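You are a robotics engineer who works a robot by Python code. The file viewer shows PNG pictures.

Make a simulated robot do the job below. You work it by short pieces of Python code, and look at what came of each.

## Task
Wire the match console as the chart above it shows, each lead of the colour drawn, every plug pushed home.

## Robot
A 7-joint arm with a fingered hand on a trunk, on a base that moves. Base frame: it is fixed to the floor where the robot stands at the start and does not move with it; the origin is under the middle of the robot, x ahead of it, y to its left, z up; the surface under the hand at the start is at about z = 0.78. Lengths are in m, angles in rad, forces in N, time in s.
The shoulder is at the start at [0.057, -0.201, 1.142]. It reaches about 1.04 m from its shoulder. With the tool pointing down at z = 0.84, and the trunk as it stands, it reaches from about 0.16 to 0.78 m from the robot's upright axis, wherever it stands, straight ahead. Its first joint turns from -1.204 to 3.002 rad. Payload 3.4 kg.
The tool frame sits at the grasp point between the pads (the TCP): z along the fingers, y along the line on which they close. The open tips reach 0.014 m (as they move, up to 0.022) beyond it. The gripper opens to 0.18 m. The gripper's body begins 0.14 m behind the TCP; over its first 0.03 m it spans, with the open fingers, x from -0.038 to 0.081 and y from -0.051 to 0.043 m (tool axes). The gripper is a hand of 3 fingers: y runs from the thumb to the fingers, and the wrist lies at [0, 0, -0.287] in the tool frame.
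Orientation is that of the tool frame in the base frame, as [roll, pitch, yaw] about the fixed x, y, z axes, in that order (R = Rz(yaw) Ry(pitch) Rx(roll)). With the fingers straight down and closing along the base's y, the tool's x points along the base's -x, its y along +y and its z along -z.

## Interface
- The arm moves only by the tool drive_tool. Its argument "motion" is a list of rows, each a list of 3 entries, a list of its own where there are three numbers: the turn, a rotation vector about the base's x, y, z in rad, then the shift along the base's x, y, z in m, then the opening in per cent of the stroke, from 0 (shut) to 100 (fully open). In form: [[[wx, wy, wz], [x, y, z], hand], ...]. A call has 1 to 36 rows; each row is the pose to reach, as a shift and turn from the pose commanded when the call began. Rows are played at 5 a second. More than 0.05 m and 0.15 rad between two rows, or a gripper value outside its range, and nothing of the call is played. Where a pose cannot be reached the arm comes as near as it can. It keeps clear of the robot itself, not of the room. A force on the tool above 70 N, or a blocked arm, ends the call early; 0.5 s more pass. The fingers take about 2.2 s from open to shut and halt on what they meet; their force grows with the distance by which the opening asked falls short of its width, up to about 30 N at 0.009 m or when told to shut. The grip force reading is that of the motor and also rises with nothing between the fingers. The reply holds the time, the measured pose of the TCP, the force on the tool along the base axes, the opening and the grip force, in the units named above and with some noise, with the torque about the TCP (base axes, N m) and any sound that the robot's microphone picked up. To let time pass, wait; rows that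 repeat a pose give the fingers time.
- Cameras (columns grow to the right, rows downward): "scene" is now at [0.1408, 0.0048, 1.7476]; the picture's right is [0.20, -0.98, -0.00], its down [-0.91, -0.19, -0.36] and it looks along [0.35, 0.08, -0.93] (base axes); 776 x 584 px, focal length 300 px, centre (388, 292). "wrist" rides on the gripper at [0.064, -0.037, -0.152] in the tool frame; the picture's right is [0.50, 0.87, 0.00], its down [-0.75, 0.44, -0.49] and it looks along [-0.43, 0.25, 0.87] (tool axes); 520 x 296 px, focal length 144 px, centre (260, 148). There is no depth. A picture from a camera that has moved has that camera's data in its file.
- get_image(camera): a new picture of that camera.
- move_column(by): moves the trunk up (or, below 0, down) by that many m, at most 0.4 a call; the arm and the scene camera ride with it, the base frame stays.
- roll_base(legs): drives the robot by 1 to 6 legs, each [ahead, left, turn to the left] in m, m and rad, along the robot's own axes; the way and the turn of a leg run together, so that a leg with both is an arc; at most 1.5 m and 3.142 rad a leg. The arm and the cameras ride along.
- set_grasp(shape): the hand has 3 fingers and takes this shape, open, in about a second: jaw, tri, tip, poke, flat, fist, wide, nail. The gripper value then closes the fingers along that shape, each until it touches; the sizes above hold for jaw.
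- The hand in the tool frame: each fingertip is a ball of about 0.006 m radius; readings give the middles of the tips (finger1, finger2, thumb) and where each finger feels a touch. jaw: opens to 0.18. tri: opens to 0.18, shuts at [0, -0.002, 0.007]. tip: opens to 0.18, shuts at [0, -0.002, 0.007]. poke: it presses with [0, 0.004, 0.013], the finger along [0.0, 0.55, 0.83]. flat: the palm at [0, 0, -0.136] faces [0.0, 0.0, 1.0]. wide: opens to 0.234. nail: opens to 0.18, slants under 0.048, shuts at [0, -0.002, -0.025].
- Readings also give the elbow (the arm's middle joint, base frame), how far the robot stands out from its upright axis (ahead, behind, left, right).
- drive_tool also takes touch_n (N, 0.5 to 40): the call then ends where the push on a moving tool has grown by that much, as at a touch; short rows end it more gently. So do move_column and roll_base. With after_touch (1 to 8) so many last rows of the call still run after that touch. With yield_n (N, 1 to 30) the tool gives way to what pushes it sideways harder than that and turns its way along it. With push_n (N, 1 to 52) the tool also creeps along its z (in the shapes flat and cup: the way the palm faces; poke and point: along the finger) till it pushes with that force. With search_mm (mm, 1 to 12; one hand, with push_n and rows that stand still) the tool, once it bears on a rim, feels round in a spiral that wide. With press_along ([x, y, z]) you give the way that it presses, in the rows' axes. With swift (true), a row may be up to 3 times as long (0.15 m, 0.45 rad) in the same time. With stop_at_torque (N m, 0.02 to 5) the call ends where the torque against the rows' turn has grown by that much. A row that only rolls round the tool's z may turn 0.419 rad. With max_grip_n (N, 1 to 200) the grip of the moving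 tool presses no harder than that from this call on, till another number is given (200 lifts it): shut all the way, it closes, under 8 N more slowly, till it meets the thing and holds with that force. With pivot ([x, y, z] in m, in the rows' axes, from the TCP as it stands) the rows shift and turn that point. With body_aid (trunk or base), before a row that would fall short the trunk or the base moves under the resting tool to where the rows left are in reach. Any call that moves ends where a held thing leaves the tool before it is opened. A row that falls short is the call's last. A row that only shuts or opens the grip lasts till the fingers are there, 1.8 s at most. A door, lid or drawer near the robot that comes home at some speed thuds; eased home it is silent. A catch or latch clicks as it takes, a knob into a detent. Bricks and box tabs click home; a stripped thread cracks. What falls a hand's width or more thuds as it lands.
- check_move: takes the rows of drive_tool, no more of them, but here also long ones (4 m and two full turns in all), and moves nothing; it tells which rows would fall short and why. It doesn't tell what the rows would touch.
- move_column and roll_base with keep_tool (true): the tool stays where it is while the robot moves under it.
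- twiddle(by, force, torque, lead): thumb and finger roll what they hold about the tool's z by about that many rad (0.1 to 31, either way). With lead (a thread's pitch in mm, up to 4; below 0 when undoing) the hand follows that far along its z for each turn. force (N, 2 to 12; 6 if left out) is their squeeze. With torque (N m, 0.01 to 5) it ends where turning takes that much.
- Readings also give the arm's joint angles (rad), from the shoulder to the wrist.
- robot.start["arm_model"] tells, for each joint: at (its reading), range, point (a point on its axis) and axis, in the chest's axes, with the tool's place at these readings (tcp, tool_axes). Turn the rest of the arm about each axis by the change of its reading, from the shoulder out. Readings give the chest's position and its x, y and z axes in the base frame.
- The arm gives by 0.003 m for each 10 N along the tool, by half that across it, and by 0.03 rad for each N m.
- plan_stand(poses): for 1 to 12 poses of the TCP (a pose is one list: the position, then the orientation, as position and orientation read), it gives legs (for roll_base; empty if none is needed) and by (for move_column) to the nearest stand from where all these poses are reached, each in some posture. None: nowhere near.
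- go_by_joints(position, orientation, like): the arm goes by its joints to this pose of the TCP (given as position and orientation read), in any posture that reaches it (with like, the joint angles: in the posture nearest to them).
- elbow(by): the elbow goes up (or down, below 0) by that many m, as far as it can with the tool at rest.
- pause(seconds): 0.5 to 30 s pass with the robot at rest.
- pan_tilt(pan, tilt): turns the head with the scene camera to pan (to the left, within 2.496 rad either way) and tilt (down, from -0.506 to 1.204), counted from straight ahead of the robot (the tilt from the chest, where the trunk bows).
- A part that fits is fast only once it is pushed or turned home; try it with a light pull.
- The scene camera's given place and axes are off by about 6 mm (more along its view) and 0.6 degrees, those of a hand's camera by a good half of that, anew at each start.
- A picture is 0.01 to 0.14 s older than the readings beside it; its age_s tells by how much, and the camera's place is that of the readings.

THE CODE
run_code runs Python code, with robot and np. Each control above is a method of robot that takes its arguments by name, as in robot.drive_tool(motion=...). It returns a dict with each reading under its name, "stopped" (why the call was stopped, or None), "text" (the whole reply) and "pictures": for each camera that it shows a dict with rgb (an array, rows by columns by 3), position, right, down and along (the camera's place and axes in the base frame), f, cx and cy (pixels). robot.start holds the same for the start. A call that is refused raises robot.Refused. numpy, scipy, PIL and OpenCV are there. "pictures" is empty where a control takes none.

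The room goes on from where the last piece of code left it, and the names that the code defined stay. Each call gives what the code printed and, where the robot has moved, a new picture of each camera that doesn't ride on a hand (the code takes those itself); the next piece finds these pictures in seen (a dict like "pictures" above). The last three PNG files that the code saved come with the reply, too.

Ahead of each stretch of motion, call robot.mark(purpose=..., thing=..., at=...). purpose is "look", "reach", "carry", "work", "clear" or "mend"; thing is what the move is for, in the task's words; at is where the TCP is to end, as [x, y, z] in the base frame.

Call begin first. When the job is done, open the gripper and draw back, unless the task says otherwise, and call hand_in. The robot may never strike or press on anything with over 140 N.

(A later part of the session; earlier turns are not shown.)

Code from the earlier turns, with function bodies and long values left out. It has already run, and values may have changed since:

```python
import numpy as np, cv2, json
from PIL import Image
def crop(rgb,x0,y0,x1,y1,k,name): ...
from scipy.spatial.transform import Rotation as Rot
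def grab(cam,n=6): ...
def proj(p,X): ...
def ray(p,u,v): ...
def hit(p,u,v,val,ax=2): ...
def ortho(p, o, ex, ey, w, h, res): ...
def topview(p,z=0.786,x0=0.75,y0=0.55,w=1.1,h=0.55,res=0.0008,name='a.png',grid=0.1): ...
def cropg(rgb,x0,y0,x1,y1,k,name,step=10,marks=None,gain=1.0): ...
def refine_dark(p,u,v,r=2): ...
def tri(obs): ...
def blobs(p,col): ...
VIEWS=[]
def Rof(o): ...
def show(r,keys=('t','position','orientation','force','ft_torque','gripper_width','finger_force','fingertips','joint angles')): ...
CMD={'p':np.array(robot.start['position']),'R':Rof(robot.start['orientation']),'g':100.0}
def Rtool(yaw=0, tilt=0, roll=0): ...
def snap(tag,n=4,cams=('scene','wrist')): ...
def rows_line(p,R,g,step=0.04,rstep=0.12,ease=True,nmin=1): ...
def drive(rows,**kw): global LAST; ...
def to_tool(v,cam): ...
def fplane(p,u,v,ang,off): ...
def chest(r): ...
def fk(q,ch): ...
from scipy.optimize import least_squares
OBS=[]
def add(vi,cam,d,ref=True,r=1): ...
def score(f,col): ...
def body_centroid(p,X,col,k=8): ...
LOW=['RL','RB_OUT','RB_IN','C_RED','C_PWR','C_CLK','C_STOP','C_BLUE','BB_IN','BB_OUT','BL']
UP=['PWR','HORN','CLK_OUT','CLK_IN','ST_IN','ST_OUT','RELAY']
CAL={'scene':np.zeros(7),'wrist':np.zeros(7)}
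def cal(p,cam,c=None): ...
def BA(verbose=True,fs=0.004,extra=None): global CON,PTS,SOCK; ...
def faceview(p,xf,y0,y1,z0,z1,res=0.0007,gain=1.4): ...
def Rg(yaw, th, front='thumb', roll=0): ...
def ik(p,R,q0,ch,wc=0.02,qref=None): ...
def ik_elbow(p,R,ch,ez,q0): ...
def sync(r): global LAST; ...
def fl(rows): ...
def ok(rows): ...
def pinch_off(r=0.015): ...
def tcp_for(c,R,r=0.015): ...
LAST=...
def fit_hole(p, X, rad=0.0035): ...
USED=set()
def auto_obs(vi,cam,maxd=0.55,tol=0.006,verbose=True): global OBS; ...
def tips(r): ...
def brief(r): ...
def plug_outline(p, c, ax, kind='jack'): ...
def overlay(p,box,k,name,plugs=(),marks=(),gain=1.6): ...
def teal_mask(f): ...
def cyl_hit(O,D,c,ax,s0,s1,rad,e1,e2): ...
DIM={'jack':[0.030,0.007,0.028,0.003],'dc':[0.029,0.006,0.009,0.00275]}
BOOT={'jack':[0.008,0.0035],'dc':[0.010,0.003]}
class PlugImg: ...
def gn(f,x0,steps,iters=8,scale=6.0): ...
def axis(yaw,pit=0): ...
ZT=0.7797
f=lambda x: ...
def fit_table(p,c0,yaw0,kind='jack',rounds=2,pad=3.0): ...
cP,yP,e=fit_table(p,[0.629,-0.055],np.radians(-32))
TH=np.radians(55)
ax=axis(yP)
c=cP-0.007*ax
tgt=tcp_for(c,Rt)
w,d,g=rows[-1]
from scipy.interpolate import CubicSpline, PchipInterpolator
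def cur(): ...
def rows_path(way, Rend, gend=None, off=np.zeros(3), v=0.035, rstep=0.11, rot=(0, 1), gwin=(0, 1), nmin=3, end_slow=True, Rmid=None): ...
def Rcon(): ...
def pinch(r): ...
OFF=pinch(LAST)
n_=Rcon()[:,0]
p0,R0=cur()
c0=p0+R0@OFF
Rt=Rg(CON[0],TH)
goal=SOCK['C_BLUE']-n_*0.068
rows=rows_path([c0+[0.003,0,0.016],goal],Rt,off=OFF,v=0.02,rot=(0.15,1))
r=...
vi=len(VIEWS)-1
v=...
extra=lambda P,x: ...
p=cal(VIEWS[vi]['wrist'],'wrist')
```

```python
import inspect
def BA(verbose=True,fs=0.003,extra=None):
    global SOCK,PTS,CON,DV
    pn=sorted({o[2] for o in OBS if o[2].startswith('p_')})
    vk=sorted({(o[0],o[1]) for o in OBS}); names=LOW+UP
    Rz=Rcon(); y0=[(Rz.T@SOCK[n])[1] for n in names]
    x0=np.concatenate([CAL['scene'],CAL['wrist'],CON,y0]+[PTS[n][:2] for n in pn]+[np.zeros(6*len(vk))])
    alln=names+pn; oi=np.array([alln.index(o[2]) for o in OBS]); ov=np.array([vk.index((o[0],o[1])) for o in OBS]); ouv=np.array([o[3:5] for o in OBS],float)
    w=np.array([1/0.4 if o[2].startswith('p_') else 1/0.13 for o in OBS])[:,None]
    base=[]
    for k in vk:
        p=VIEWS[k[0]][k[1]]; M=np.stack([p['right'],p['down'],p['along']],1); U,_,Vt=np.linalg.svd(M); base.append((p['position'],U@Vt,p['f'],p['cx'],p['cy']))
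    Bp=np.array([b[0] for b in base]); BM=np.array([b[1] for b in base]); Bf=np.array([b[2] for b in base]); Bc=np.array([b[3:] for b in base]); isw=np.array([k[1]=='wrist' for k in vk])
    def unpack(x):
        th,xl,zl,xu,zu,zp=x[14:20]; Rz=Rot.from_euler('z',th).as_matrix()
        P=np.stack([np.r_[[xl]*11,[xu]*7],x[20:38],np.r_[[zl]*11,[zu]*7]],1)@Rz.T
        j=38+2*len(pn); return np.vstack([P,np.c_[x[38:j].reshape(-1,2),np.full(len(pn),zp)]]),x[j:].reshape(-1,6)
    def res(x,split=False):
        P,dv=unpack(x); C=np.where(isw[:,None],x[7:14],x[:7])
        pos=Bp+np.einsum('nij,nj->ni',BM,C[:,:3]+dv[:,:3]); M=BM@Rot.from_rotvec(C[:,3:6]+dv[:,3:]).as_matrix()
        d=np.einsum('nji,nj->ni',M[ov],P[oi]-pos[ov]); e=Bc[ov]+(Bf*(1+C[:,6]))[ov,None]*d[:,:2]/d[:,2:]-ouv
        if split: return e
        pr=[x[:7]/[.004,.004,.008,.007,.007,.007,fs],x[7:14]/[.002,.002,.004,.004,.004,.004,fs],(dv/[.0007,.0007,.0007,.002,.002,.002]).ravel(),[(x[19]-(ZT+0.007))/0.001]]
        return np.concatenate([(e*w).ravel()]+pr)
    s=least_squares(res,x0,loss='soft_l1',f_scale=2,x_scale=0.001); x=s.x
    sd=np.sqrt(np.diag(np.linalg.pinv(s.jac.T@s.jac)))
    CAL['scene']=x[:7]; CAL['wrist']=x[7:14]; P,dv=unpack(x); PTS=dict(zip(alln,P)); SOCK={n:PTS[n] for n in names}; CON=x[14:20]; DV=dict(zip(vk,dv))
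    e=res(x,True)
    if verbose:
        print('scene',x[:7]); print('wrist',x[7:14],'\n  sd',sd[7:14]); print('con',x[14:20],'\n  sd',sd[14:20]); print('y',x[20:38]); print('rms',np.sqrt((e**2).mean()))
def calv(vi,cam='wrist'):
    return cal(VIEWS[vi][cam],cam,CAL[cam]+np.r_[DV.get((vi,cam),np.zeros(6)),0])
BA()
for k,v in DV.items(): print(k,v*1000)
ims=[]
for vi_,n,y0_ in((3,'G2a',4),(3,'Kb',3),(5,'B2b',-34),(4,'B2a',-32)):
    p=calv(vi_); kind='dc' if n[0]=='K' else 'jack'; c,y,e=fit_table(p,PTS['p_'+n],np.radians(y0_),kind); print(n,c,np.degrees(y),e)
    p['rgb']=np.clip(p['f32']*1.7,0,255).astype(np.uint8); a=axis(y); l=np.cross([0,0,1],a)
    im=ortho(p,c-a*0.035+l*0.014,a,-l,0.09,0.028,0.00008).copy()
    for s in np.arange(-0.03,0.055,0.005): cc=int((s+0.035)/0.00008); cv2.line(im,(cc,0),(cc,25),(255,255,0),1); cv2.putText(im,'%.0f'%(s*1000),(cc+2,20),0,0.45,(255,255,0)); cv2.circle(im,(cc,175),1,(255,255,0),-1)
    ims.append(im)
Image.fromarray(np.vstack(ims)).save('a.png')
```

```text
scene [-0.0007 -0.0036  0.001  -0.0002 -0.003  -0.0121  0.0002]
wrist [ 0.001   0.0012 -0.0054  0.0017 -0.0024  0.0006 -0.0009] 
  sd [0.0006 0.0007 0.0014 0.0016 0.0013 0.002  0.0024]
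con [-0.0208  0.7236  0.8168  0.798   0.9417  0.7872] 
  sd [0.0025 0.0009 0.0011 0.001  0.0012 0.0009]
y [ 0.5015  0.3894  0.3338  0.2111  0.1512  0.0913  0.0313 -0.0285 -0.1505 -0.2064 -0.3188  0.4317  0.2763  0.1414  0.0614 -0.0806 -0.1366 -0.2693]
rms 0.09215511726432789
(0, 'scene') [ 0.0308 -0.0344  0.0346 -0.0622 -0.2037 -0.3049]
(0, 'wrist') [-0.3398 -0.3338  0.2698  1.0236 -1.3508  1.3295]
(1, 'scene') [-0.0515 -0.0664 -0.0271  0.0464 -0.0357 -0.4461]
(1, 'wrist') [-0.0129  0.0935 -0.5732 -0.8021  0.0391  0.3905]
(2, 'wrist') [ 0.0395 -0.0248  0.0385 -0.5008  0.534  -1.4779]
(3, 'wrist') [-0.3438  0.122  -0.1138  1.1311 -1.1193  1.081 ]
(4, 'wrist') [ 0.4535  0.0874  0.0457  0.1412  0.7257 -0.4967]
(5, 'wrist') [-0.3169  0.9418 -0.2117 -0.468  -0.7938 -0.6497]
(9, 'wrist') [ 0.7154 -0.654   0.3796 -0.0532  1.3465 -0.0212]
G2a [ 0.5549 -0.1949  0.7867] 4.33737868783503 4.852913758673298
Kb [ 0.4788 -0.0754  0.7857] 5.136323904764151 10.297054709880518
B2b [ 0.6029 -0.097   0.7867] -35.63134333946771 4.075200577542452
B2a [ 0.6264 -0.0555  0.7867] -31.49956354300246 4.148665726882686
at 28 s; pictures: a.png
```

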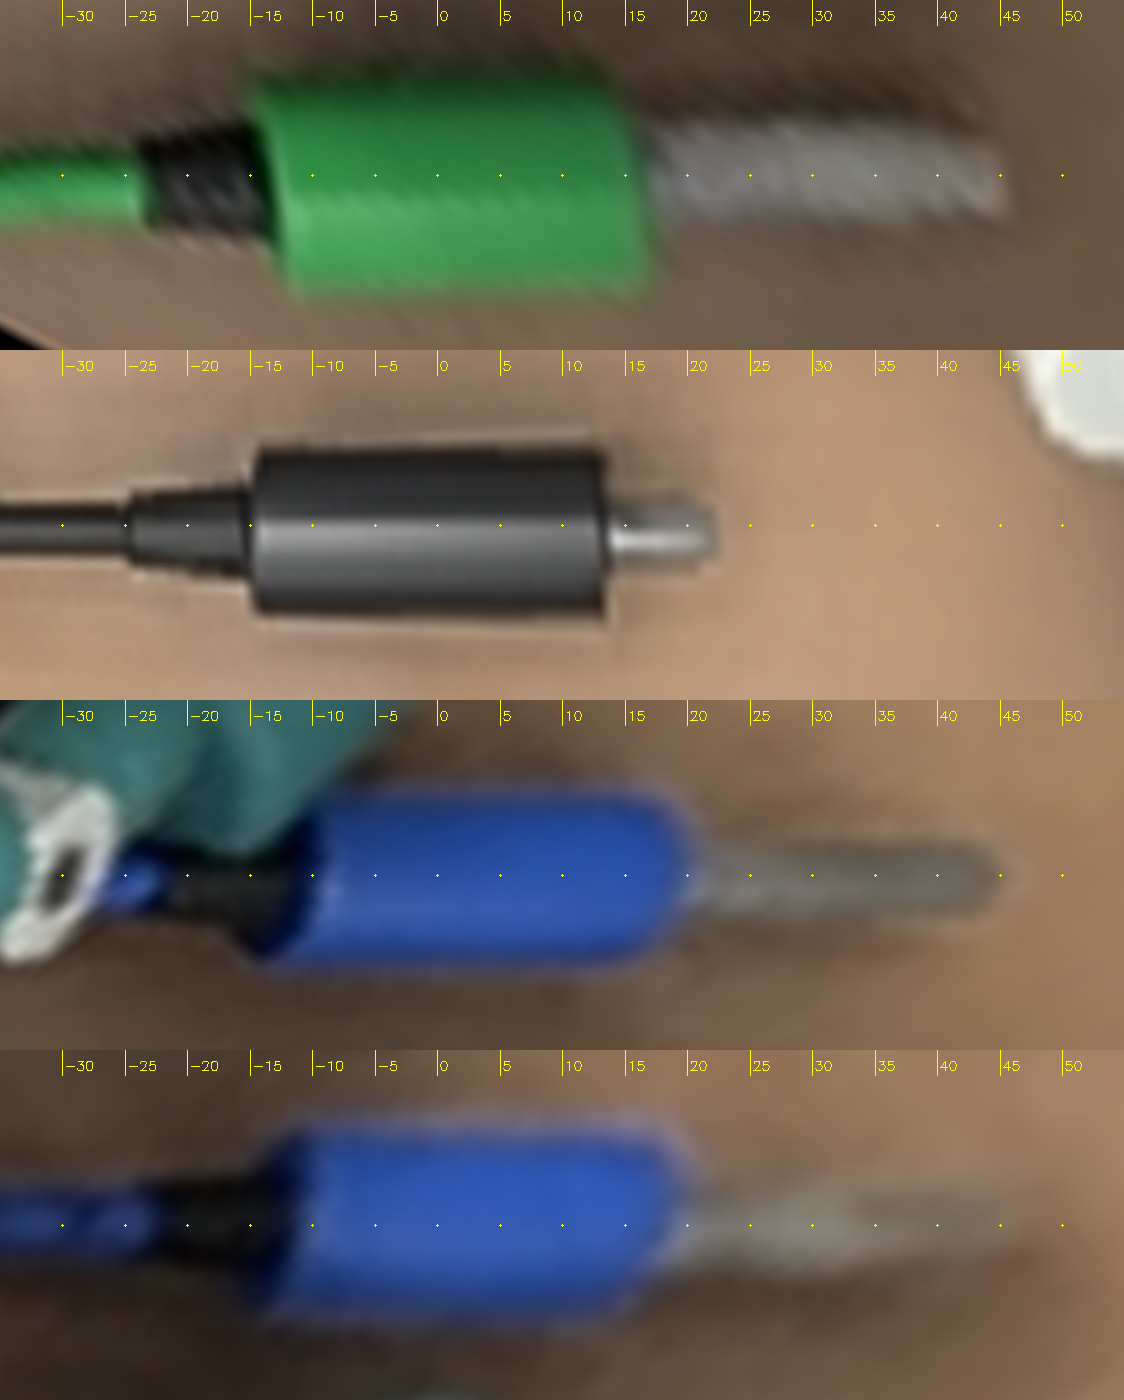

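```python
DIM['dc']=[0.028,0.0065,0.009,0.00275]
def view_pose(vi):
    # tool pose consistent with the picture-corrected camera
    r=VIEWS[vi]['r']; a=cal(VIEWS[vi]['wrist'],'wrist'); b=calv(vi)
    Ma=np.stack([a['right'],a['down'],a['along']],1); Mb=np.stack([b['right'],b['down'],b['along']],1); dR=Mb@Ma.T
    return b['position']+dR@(np.array(r['position'])-a['position']), dR@Rof(r['orientation'])
def pnp(vi,verbose=True):
    global DV
    DV[(vi,'wrist')]=np.zeros(6); out=auto_obs(vi,'wrist',verbose=verbose)
    ob=[o for o in OBS if o[0]==vi and o[1]=='wrist' and o[2] in SOCK]
    if not ob: print('no holes seen'); return
    def f(d):
        p=cal(VIEWS[vi]['wrist'],'wrist',CAL['wrist']+np.r_[d,0])
        return np.r_[np.concatenate([(proj(p,SOCK[o[2]])-o[3:5])/0.15 for o in ob]),d/[.001,.001,.001,.003,.003,.003]]
    s=least_squares(f,np.zeros(6),loss='soft_l1',f_scale=2,x_scale=0.001); DV[(vi,'wrist')]=s.x
    if verbose: print('pnp',s.x*1000)
def fit_hand(vi,tip_uv,kind='jack',rear_uv=None,c0=None,a0=None,wimg=1.0):
    p=calv(vi); pt,Rt=view_pose(vi); r=VIEWS[vi]['r']; pin=pt+Rt@pinch(r); L,Rb,Lp,Rp=DIM[kind]
    if a0 is None: a0=Rt@Rg(0,TH).T@np.array([1.,0,0])
    y0=np.arctan2(a0[1],a0[0]); c0=pin+0.007*a0 if c0 is None else c0
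    def pri(x):
        c=x[:3]; a=axis(x[3],x[4]); l=np.cross([0,0,1],a); l/=np.linalg.norm(l); u=np.cross(a,l); d=pin-c
        out=[d@l/0.0005,d@u/0.001,(x[3]-y0)/0.1,(x[4]-np.arcsin(a0[2]))/0.2]
        if tip_uv is not None: out+=list((proj(p,c+a*(L/2+Lp-0.003))-tip_uv)/0.3)
        if rear_uv is not None: out+=list((proj(p,c-a*L/2)-rear_uv)/0.4)
        return np.array(out)
    x=np.r_[c0,y0,np.arcsin(a0[2])]
    x=least_squares(lambda x:np.r_[pri(x),((x[:3]-pin)@axis(x[3],x[4])-0.007)/0.003],x,x_scale=[.001,.001,.001,.02,.02]).x
    if wimg>0:
      for it in range(2):
        H,W=p['f32'].shape[:2]; m=np.zeros((H,W),np.uint8); hs=plug_outline(p,x[:3],axis(x[3],x[4]),kind)
        for h in(hs[0],hs[2]): cv2.fillConvexPoly(m,np.round(h-0.5).astype(np.int32),1)
        m=cv2.dilate(m,np.ones((5,5),np.uint8))
        pi=PlugImg(p,x[:3],axis(x[3],x[4]),kind,extra_mask=m==0,pad=6,tealdil=1)
        def f(x):
            e=pi.res(x[:3],axis(x[3],x[4])); e=np.sign(e)*np.sqrt(2*64*(np.sqrt(1+(e/8)**2)-1))
            return np.r_[e/25*wimg,pri(x)]
        x,e=gn(f,x,[3e-4,3e-4,3e-4,0.012,0.012],scale=1e3)
    c=x[:3]; a=axis(x[3],x[4]); tip=c+a*(L/2+Lp)
    print('plug c',c,'yaw-con %.1f pitch %.1f'%(np.degrees(x[3]-CON[0]),np.degrees(x[4])),'pinch from front %.4f'%(L/2+(c-pin)@a),'prior res',np.round(pri(x),1))
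    return dict(c=c,a=a,tip=tip,tip_t=Rt.T@(tip-pt),a_t=Rt.T@a,c_t=Rt.T@(c-pt),pt=pt,Rt=Rt,kind=kind,vi=vi)
vi=9
for kw in(dict(wimg=0,rear_uv=(264.7,141)),dict()):
    H=fit_hand(vi,(246.9,117.8),**kw); print('tip - socket (console axes)',Rcon().T@(H['tip']-SOCK['C_BLUE'])*1000)
p=calv(vi); overlay(p,(230,102,280,152),22,'a.png',[(H['c'],H['a'])],[proj(p,SOCK['C_BLUE'])])
```

```text
plug c [ 0.6641 -0.045   0.8138] yaw-con -0.2 pitch -2.7 pinch from front 0.0212 prior res [-0.3 -0.4 -0.  -0.3  0.  -0.   0.3 -0.2]
tip - socket (console axes) [-14.7459  -2.8569  -5.0709]
plug c [ 0.6622 -0.0448  0.8144] yaw-con -1.6 pitch -1.0 pinch from front 0.0192 prior res [-0.8 -0.6 -0.3 -0.1 -0.2 -0.2]
tip - socket (console axes) [-16.6796  -3.7858  -3.2217]
at 28 s; pictures: a.png
```

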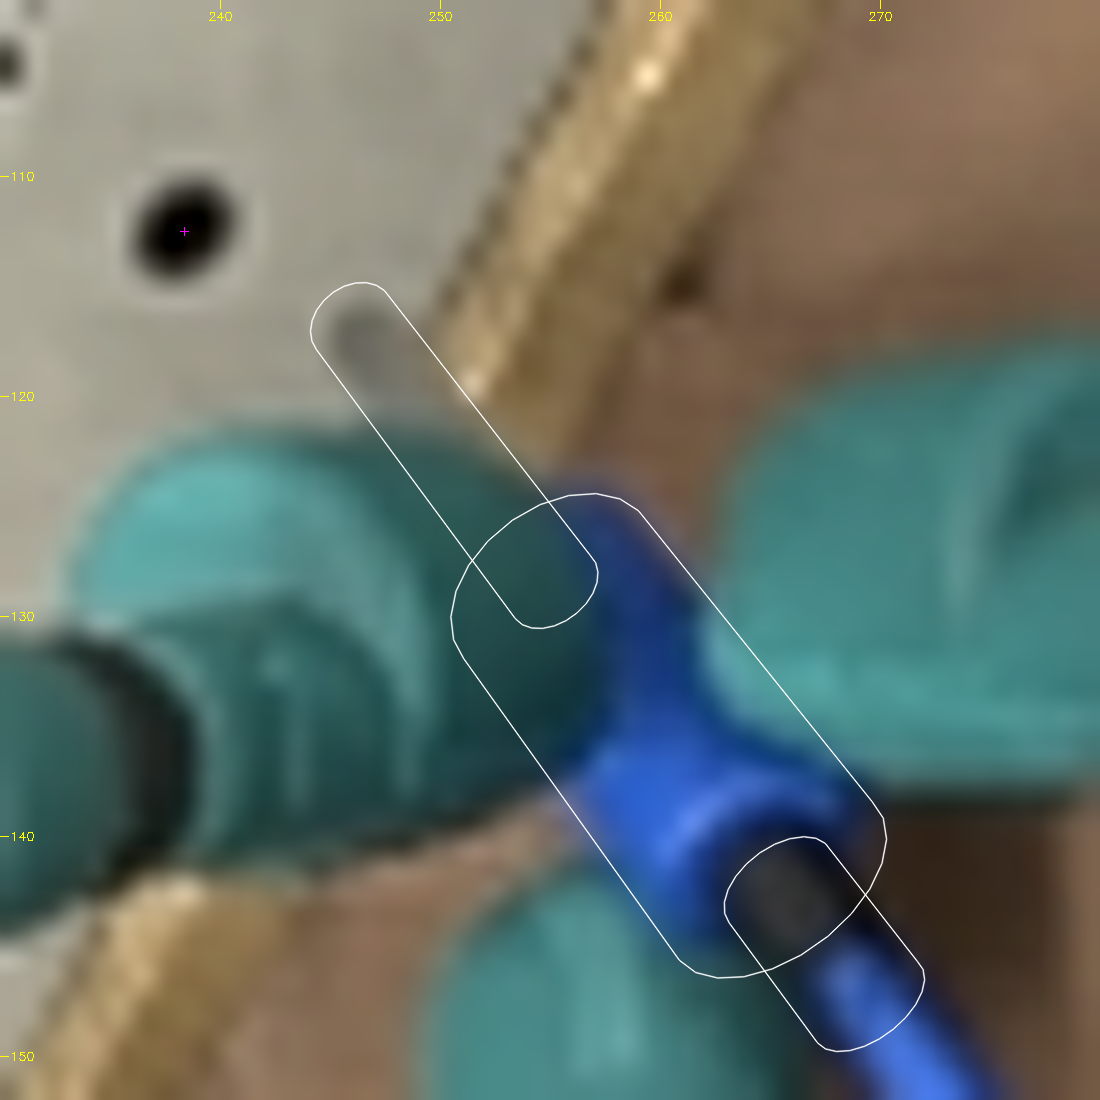

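```python
def align_rows(H,sock,gap,v=0.008,level=True,nmin=3):
    # bring the pin tip onto the socket's axis, 'gap' in front of the face (relative to the picture's pose)
    n_=Rcon()[:,0]; cr=np.cross(H['a'],n_); w=cr/max(np.linalg.norm(cr),1e-9)*np.arcsin(np.linalg.norm(cr)) if level else np.zeros(3)
    p0,R0=cur(); tip0=p0+R0@H['tip_t']; d=SOCK[sock]-n_*gap-H['tip']
    return rows_path([tip0+d],Rot.from_rotvec(w).as_matrix()@R0,off=H['tip_t'],v=v,nmin=nmin)
H=fit_hand(9,(246.9,117.8),rear_uv=(264.8,141.3),wimg=0)
rows=align_rows(H,'C_BLUE',0.004)
robot.mark(purpose='carry',thing='blue lead to CONTROLLER BLUE',at=list(map(float,cur()[0]+rows[-1][1])))
r=drive(rows); brief(r)
v=snap('stand2',6,cams=('wrist',)); vi=len(VIEWS)-1; pnp(vi); p=calv(vi); pt,Rt=view_pose(vi)
print('tip - socket',Rcon().T@(pt+Rt@H['tip_t']-SOCK['C_BLUE'])*1000)
overlay(p,(230,102,280,152),22,'a.png',[(pt+Rt@H['c_t'],Rt@H['a_t'])],[proj(p,SOCK['C_BLUE'])])
cropg(p['rgb'],230,102,280,152,22,'b.png',gain=1.6,step=5)
```

```text
plug c [ 0.6637 -0.045   0.8139] yaw-con -0.5 pitch -2.4 pinch from front 0.0207 prior res [-0.4 -0.4 -0.1 -0.2  0.  -0.   0.3 -0.3]
t 29.3 pos [0.6637, -0.041, 0.825] F [0.7, -0.9, 0.5] T [0.0, -0.01, -0.03] w 0.0153 ff 5.8
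  tips(tool) [[0.0113, 0.0042, 0.0059], [-0.0106, 0.0039, 0.007], [0.0004, -0.0088, 0.005]] q [2.009, 0.295, -2.238, 2.005, -2.592, 1.267, 2.138]
  > touch: [[0.0073, 0.0039, 0.0054], [-0.0072, 0.0041, 0.0064], [0.0002, -0.0036, 0.0078]]
10 wrist {'C_PWR': [1.7, 0.2], 'C_CLK': [1.3, 0.4], 'BB_IN': [0.0, 0.7], 'HORN': [2.3, 1.2], 'CLK_OUT': [1.5, 1.2], 'CLK_IN': [1.2, 1.2]}
pnp [ 0.232  -0.5829  1.0747 -0.0621  1.1505  1.5936]
tip - socket [-4.4283  1.6819 -0.5718]
at 29 s; pictures: scene, a.png, b.png
```

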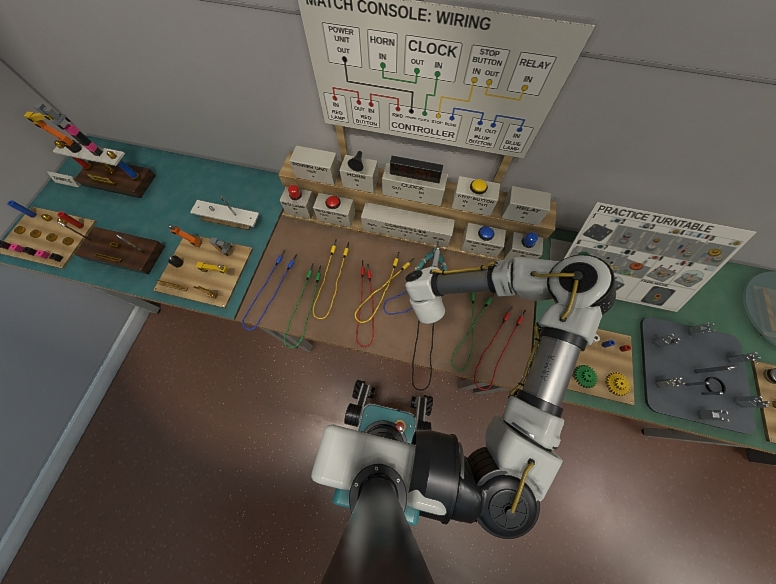

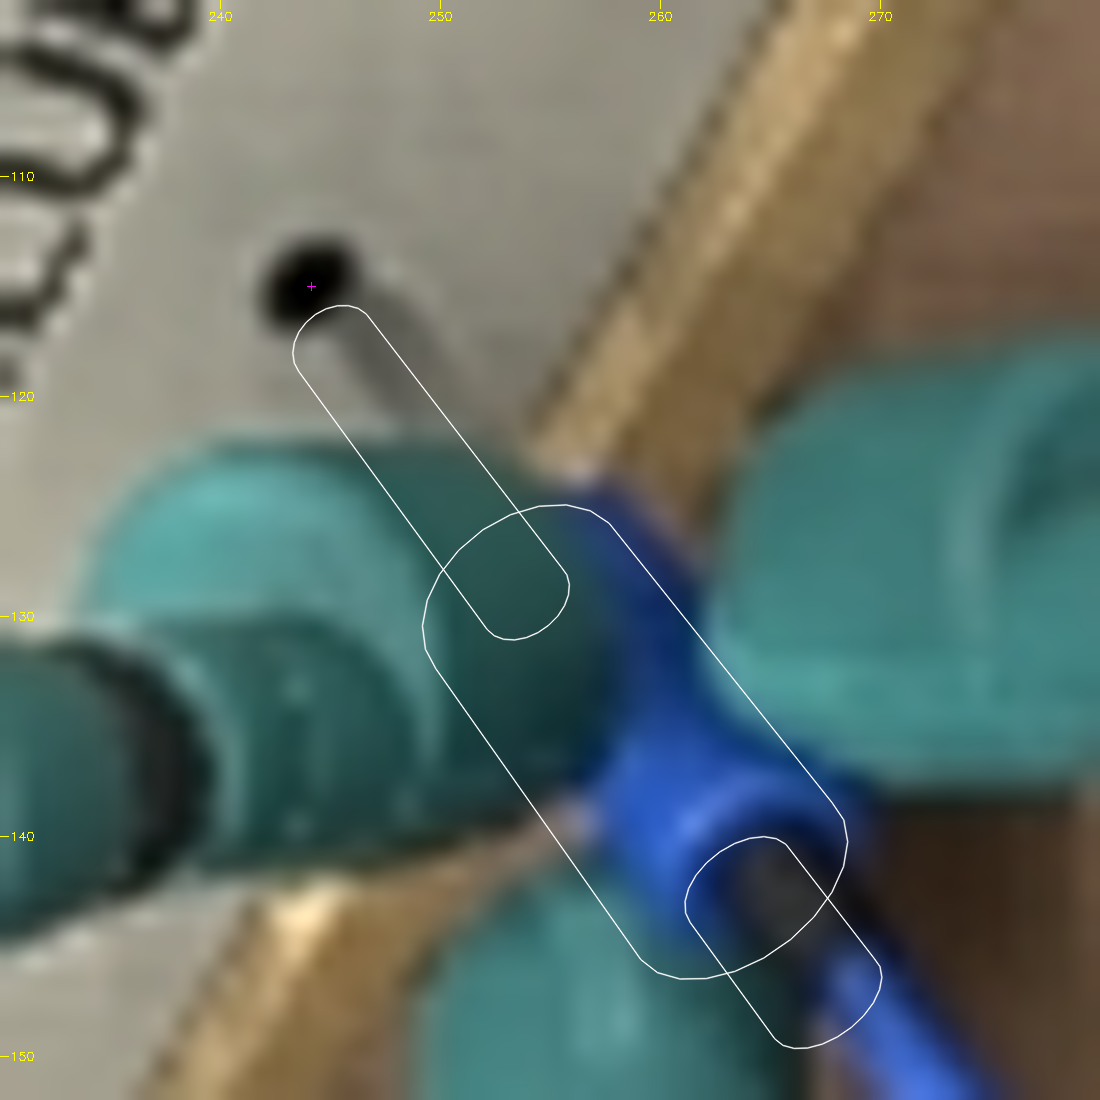

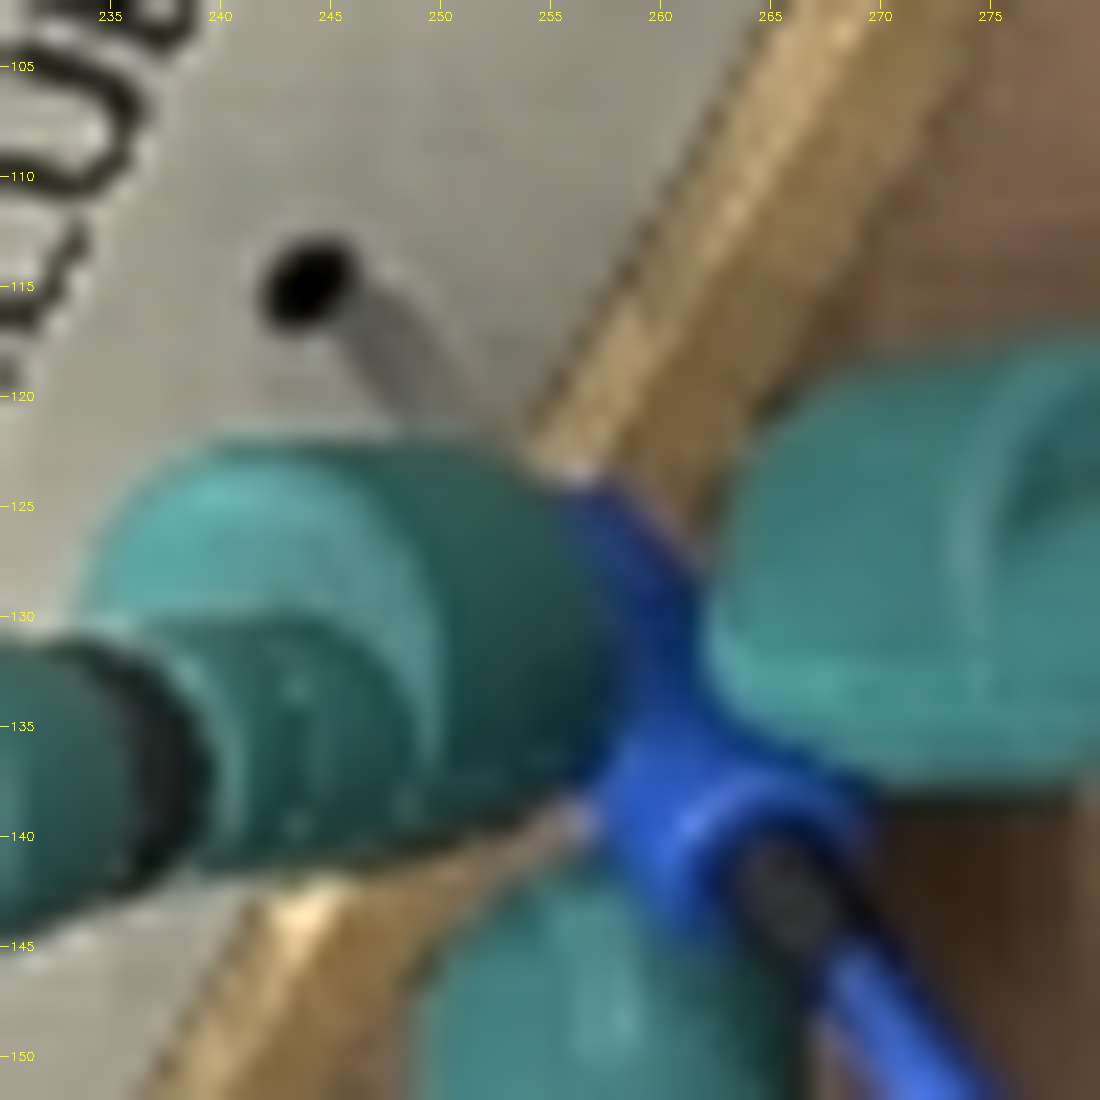

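```python
def mount():
    P=[];M=[]
    for v in VIEWS:
        p=to_tool(v,'wrist'); P.append(p['position']); M.append(np.stack([p['right'],p['down'],p['along']],1))
    U,_,Vt=np.linalg.svd(np.mean(M,0)); return np.mean(P,0),U@Vt,np.std(P,0)
MP,MM,sd=mount(); print(MP,sd)
def view_pose(vi,corr=True):
    q=VIEWS[vi]['wrist']; M=np.stack([q['right'],q['down'],q['along']],1); U,_,Vt=np.linalg.svd(M); M=U@Vt
    R=M@MM.T; t=q['position']-R@MP
    if not corr: return t,R
    a=cal(q,'wrist'); b=calv(vi)
    Ma=np.stack([a['right'],a['down'],a['along']],1); Mb=np.stack([b['right'],b['down'],b['along']],1); dR=Mb@Ma.T
    return b['position']+dR@(t-a['position']), dR@R
for i in range(len(VIEWS)): print(i,(view_pose(i,False)[0]-VIEWS[i]['r']['position'])*1000)
vi=len(VIEWS)-1
H=fit_hand(vi,(247.2,117.5),rear_uv=(264.9,141.3),wimg=0); e=Rcon().T@(H['tip']-SOCK['C_BLUE']); print('tip - socket',e*1000)
```

```text
[ 0.0647 -0.0374 -0.1526] [0.0008 0.0009 0.001 ]
0 [1.1052 0.8991 0.2559]
1 [ 0.9022 -0.3468  0.8006]
2 [ 0.7956 -1.2004 -0.198 ]
3 [ 0.125  -0.2692 -1.7718]
4 [ 1.2375 -0.0027  0.7916]
5 [ 0.1437 -1.3133 -0.1996]
6 [ 1.0942 -0.4527  1.5289]
7 [-0.7815  0.9839  0.1407]
8 [ 0.5428 -1.2587 -1.0158]
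9 [-1.2773  0.7111  0.4066]
10 [-1.7555 -1.3509 -0.1863]
plug c [ 0.6733 -0.0432  0.8168] yaw-con -0.7 pitch -0.8 pinch from front 0.0213 prior res [ 0.  -0.  -0.2 -0.3 -0.   0.   0.   0. ]
tip - socket [-5.5782 -1.1857 -0.6147]
at 29 s; pictures: none, as the robot has not moved
```

```python
print([robot.get_image(camera='wrist')['pictures']['wrist']['position'] for i in range(3)])
n_=Rcon()[:,0]; corr=Rcon()@np.array([0,0.0009,0.0006])
rows=[[[0,0,0],corr+n_*0.001,7.5]]+[[[0,0,0],corr+n_*(0.001+0.003*i),7.5] for i in range(1,12)]
robot.mark(purpose='work',thing='blue plug into CONTROLLER BLUE',at=list(map(float,cur()[0]+n_*0.036)))
p_before=cur()[0]
r=drive(rows,touch_n=4); brief(r); print('went',Rcon().T@(cur()[0]-p_before)*1000)
v=snap('ins1',4,cams=('wrist',)); vi=len(VIEWS)-1; USED.add('C_BLUE'); pnp(vi); p=calv(vi); pt,Rt=view_pose(vi)
print('tip - socket',Rcon().T@(pt+Rt@H['tip_t']-SOCK['C_BLUE'])*1000)
overlay(p,(225,102,285,162),18,'a.png',[(pt+Rt@H['c_t'],Rt@H['a_t'])],[proj(p,SOCK['C_BLUE'])])
```

```text
[array([ 0.553 , -0.1058,  0.9387]), array([ 0.553 , -0.1058,  0.9387]), array([ 0.553 , -0.1058,  0.9387])]
t 30.8 pos [0.6728, -0.0408, 0.8257] F [-0.2, 1.3, 0.0] T [-0.02, 0.03, 0.0] w 0.0151 ff 6.0
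  tips(tool) [[0.0113, 0.0042, 0.0059], [-0.0114, 0.0041, 0.0071], [0.0003, -0.009, 0.0045]] q [2.004, 0.3, -2.232, 1.977, -2.59, 1.244, 2.117]
  > touch: [[0.0067, 0.0041, 0.0062], [-0.0071, 0.0034, 0.0053], [0.0, -0.0037, 0.0081]]
  > stopped in row 6: the held thing left the tool; the commanded pose is now the measured one
went [9.0939 0.3892 0.7   ]
11 wrist {'C_PWR': [-2.3, 2.6], 'C_CLK': [-1.9, 2.5], 'BB_IN': [1.1, 1.9], 'HORN': [-2.9, 1.2], 'CLK_OUT': [-1.6, 1.1], 'CLK_IN': [-0.8, 1.0]}
pnp [ 1.459   0.5975 -0.8262 -0.9953  1.4217 -1.0959]
tip - socket [ 4.2671 -0.3024 -0.0338]
at 31 s; pictures: scene, a.png
```

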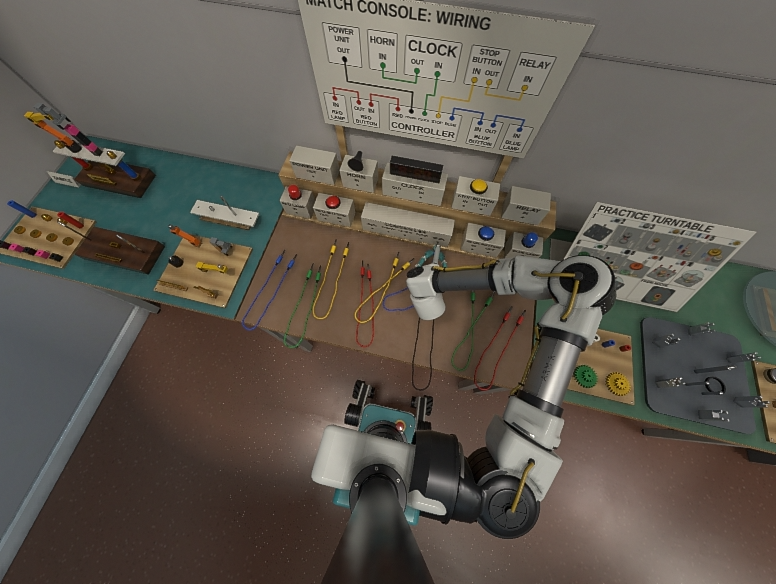

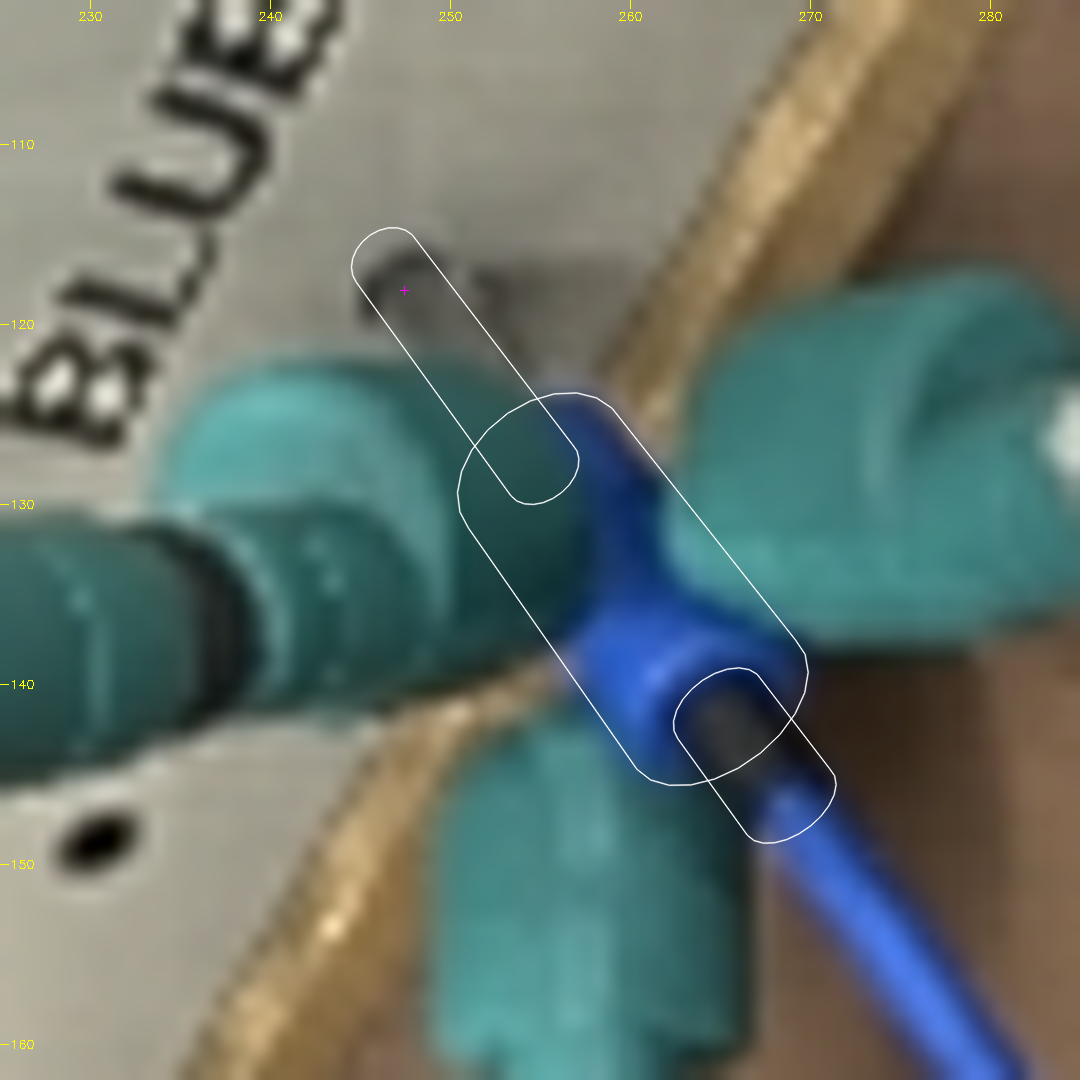

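```python
rows=[[[0,0,0],n_*(0.003*i)+[0,0,-0.0005],4.0] for i in range(1,11)]
p_before=cur()[0]
r=drive(rows,touch_n=7,max_grip_n=10); brief(r); print('went',Rcon().T@(cur()[0]-p_before)*1000)
def look_ins(tag,sock,box=(225,102,295,162),k=16):
    v=snap(tag,4,cams=('wrist',)); vi=len(VIEWS)-1; pnp(vi,False); p=calv(vi); pt,Rt=view_pose(vi)
    print('tip - socket if no slip',Rcon().T@(pt+Rt@H['tip_t']-SOCK[sock])*1000)
    overlay(p,box,k,'a.png',[(SOCK[sock]-Rcon()[:,0]*0.014,Rcon()[:,0],H['kind'])],[proj(p,SOCK[sock])])
    return vi
look_ins('ins2','C_BLUE')
```

```text
t 32.6 pos [0.6839, -0.0433, 0.8251] F [3.7, -0.9, 1.1] T [-0.01, -0.05, 0.0] w 0.0146 ff 9.8
  tips(tool) [[0.0113, 0.0042, 0.0059], [-0.0116, 0.0037, 0.0064], [-0.0006, -0.0065, 0.0055]] q [1.997, 0.305, -2.225, 1.948, -2.588, 1.225, 2.094]
  > touch: [[0.0068, 0.0038, 0.0054], [-0.0068, 0.0038, 0.0064], [0.0001, -0.003, 0.0068]]
  > stopped in row 6: the force on the tool changed by as much as was asked; the commanded pose now lies on the row's line, as far along as the tool got
went [11.1496 -2.2686 -0.6   ]
tip - socket if no slip [14.7385 -0.3051  0.6033]
at 33 s; pictures: scene, a.png
```

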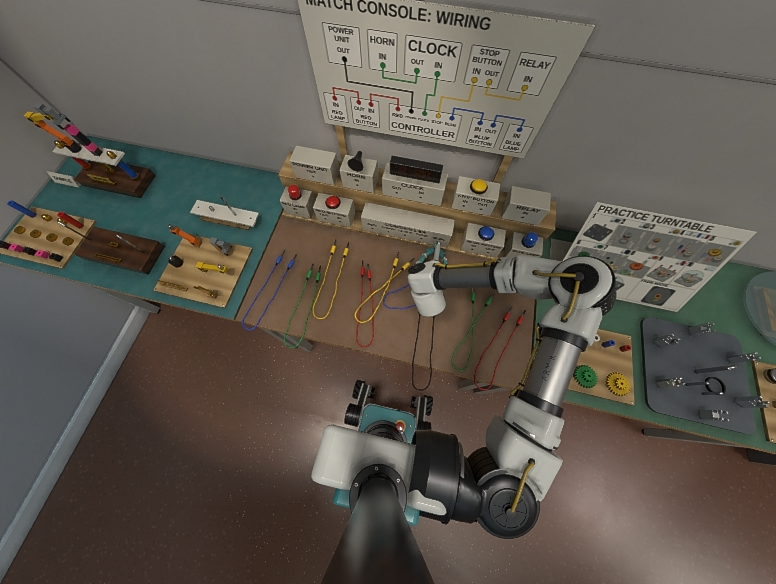

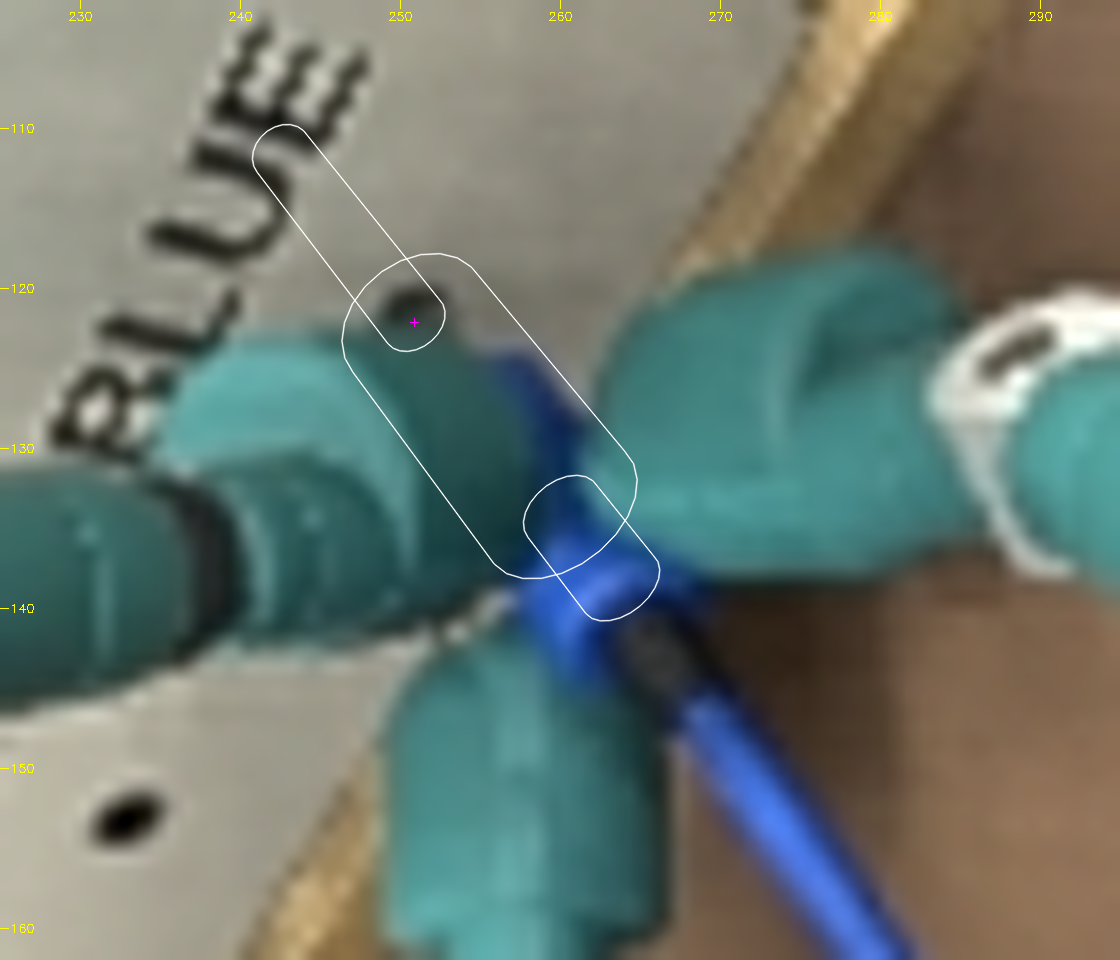

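```python
rows=[[[0,0,0],n_*(0.003*i),2.0] for i in range(1,8)]
p_before=cur()[0]
r=drive(rows,touch_n=22,max_grip_n=14); brief(r); print('went',Rcon().T@(cur()[0]-p_before)*1000)
look_ins('ins3','C_BLUE')
```

```text
t 34.5 pos [0.6927, -0.0418, 0.8263] F [-18.0, -1.9, 7.9] T [-0.04, 0.03, 0.0] w 0.0171 ff 14.1
  tips(tool) [[0.0109, 0.0043, 0.005], [-0.0096, 0.0041, 0.0057], [0.0004, -0.0024, 0.0028]] q [1.991, 0.311, -2.22, 1.904, -2.576, 1.185, 2.058]
  > touch: [[0.0082, 0.0046, 0.0045], [-0.0063, 0.0055, 0.0061], [0.0014, -0.0004, 0.0051]]
went [8.7669 1.6827 1.2   ]
tip - socket if no slip [24.8715  0.1576  1.3512]
at 35 s; pictures: scene, a.png
```

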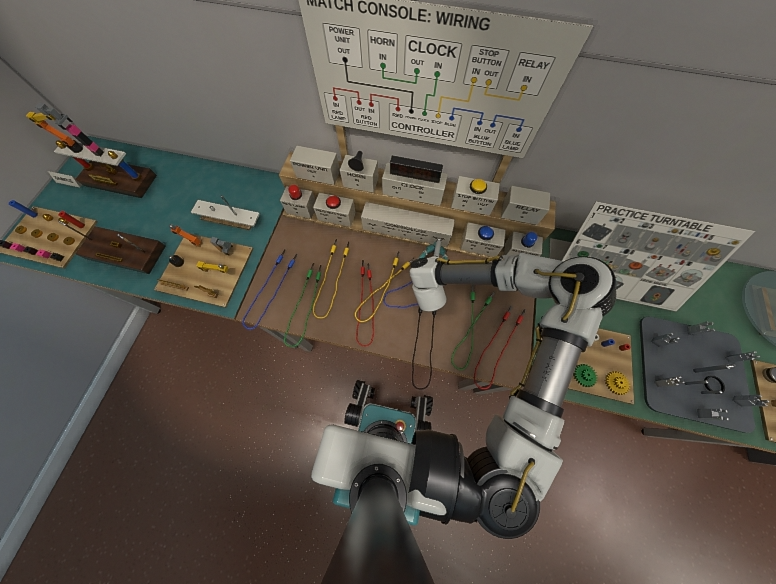

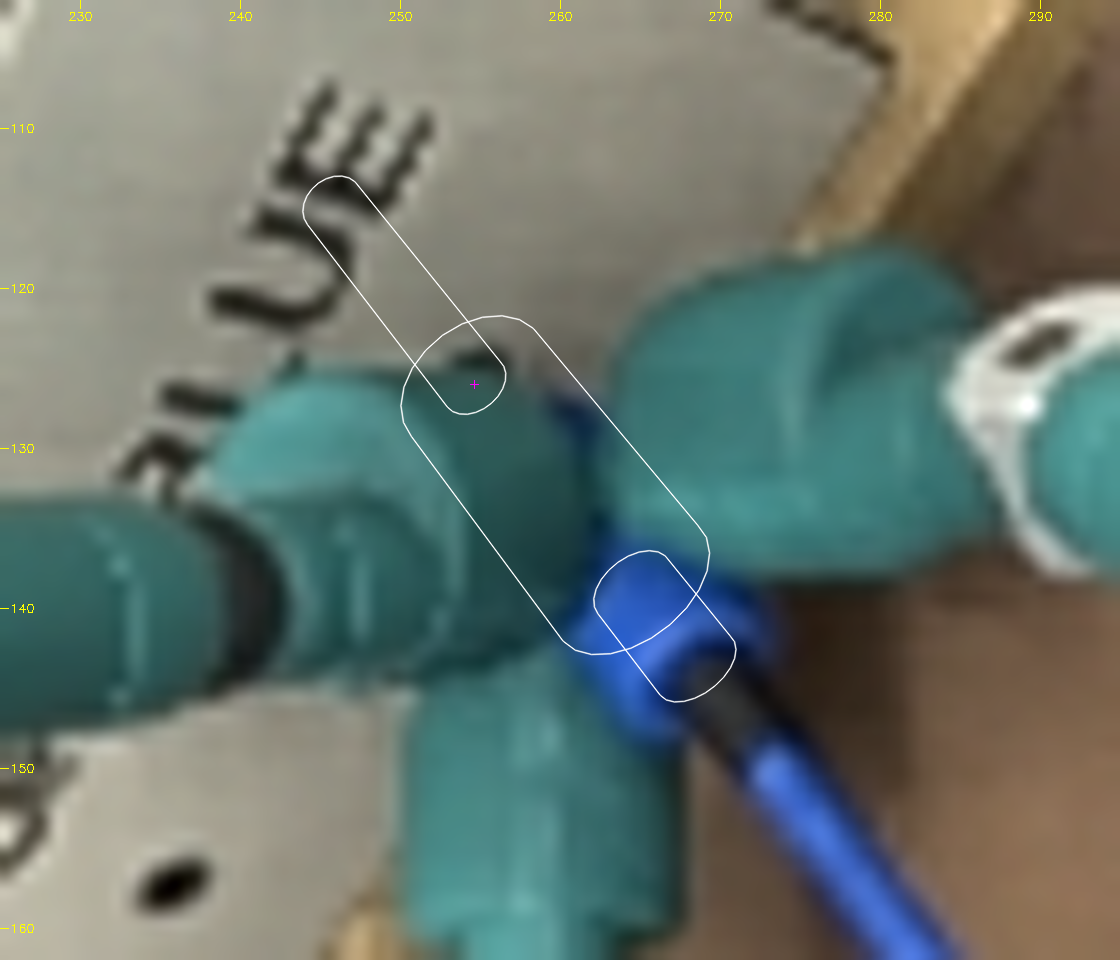

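```python
def Rc(): return Rcon()
def fork_off(g): return np.array([0,(0.006+g*0.0009)/2,0.0068])
vi=len(VIEWS)-1; pt,Rt=view_pose(vi)
print('pinch now rel socket',Rc().T@(pt+Rt@pinch(LAST)-SOCK['C_BLUE'])*1000)
robot.mark(purpose='work',thing='blue plug into CONTROLLER BLUE',at=list(map(float,cur()[0]-n_*0.02)))
rows=[[[0,0,0],-n_*0.006,6.0],[[0,0,0],-n_*0.008,14.0],[[0,0,0],-n_*0.016,14.0],[[0,0,0],-n_*0.027,14.0],[[0,0,0],-n_*0.031,12.0]]
r=drive(rows); brief(r)
vi=look_ins('fork0','C_BLUE'); pt,Rt=view_pose(vi)
print('fork rel socket',Rc().T@(pt+Rt@fork_off(5.5)-SOCK['C_BLUE'])*1000)
def fit_in_socket(vi,sock,kind='jack',d0=0.011,cam='wrist'):
    p=calv(vi,cam); n_=Rc()[:,0]; L=DIM[kind][0]; best=[]
    pi=PlugImg(p,SOCK[sock]-n_*(L/2+d0),n_,kind,pad=5)
    for d in np.arange(max(-0.003,d0-0.008),d0+0.0081,0.0005):
        e=pi.res(SOCK[sock]-n_*(L/2+d),n_,dim=[L,DIM[kind][1],max(d,0)+0.002,DIM[kind][3]]); best.append((np.sum(np.sqrt(1+(e/6)**2)),d))
    return min(best)[1]
gap=fit_in_socket(vi,'C_BLUE'); print('gap',gap)
overlay(calv(vi),(215,92,295,162),14,'a.png',[(SOCK['C_BLUE']-n_*(0.014+gap),n_)],[proj(calv(vi),SOCK['C_BLUE'])])
```

```text
pinch now rel socket [-27.4583   0.2958   2.7199]
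t 36.1 pos [0.6712, -0.0408, 0.8235] F [-0.4, -0.9, 0.0] T [0.03, -0.03, -0.01] w 0.0202 ff 0.0
  tips(tool) [[0.0122, 0.0047, 0.0058], [-0.0128, 0.006, 0.0066], [-0.0001, -0.0059, 0.003]] q [1.995, 0.307, -2.218, 1.981, -2.594, 1.255, 2.107]
tip - socket if no slip [ 2.8243  0.5456 -0.7762]
fork rel socket [-48.9867   1.4777  -1.4704]
gap 0.0115
at 36 s; pictures: scene, a.png
```

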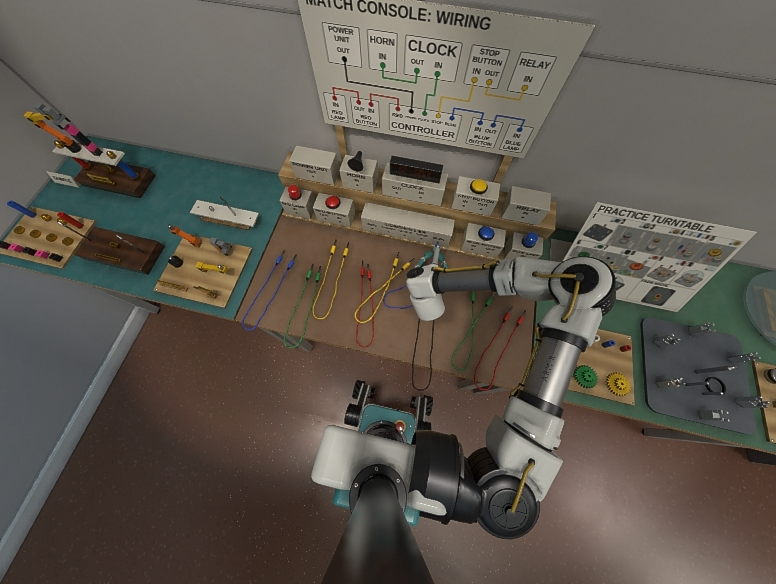

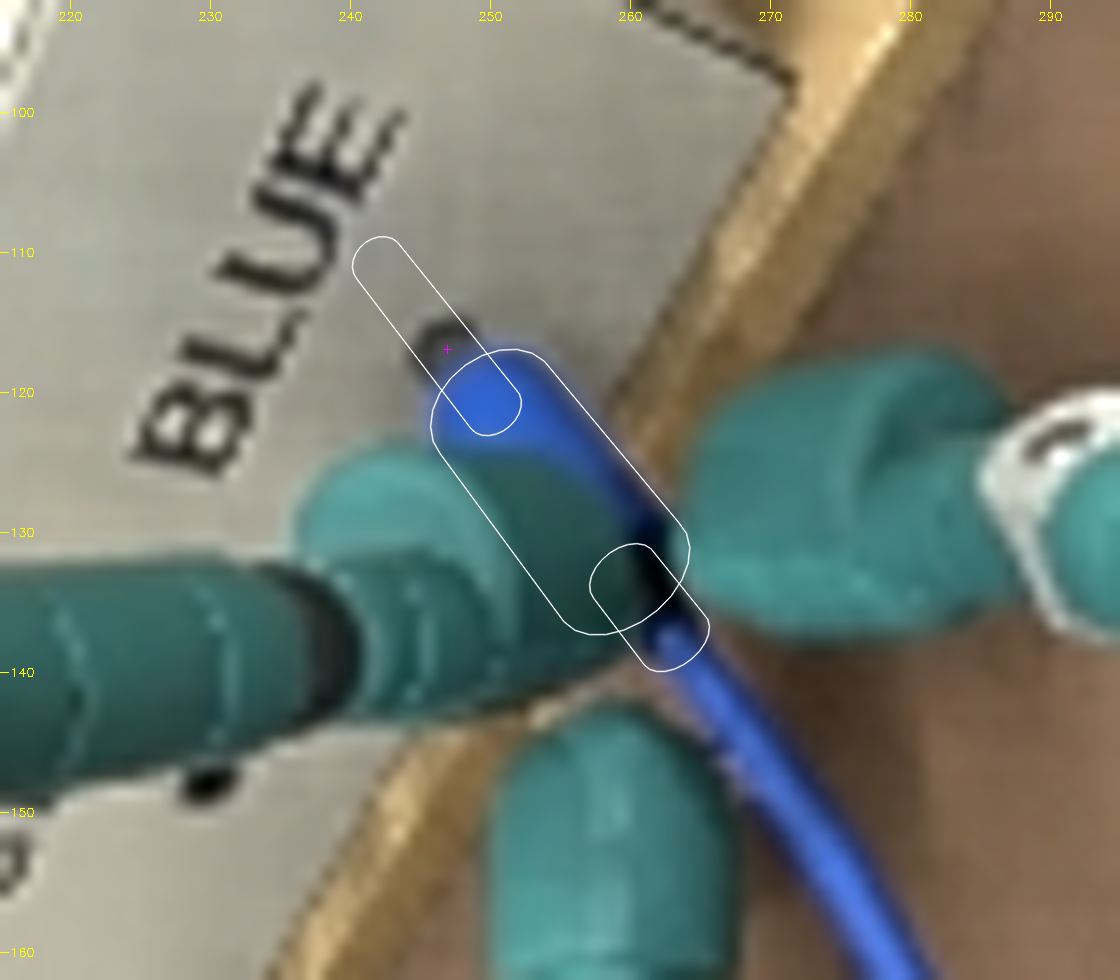

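```python
corr=Rc()@np.array([0,-0.001,0.001])
r=drive([[[0,0,0],corr,5.5],[[0,0,0],corr+n_*0.002,5.5]],max_grip_n=4); brief(r)
vi=look_ins('fork1','C_BLUE',box=(215,92,295,162),k=14); pt,Rt=view_pose(vi)
print('tips rel socket',(np.array(r['fingertips'])@Rt.T+pt-SOCK['C_BLUE'])@Rc()*1000)
```

```text
t 37.1 pos [0.6728, -0.0424, 0.8259] F [-0.2, -0.1, -0.9] T [0.05, -0.02, 0.0] w 0.0113 ff 0.1
  tips(tool) [[0.0103, 0.0064, 0.006], [-0.0099, 0.0061, 0.0072], [0.0003, -0.0123, 0.007]] q [1.997, 0.311, -2.218, 1.977, -2.592, 1.25, 2.101]
tip - socket if no slip [ 4.7488 -0.4072  0.4581]
tips rel socket [[-48.1635  -9.7637  -0.6155]
 [-47.1328  10.4446  -0.9772]
 [-37.2659   0.2853  14.5815]]
at 37 s; pictures: scene, a.png
```

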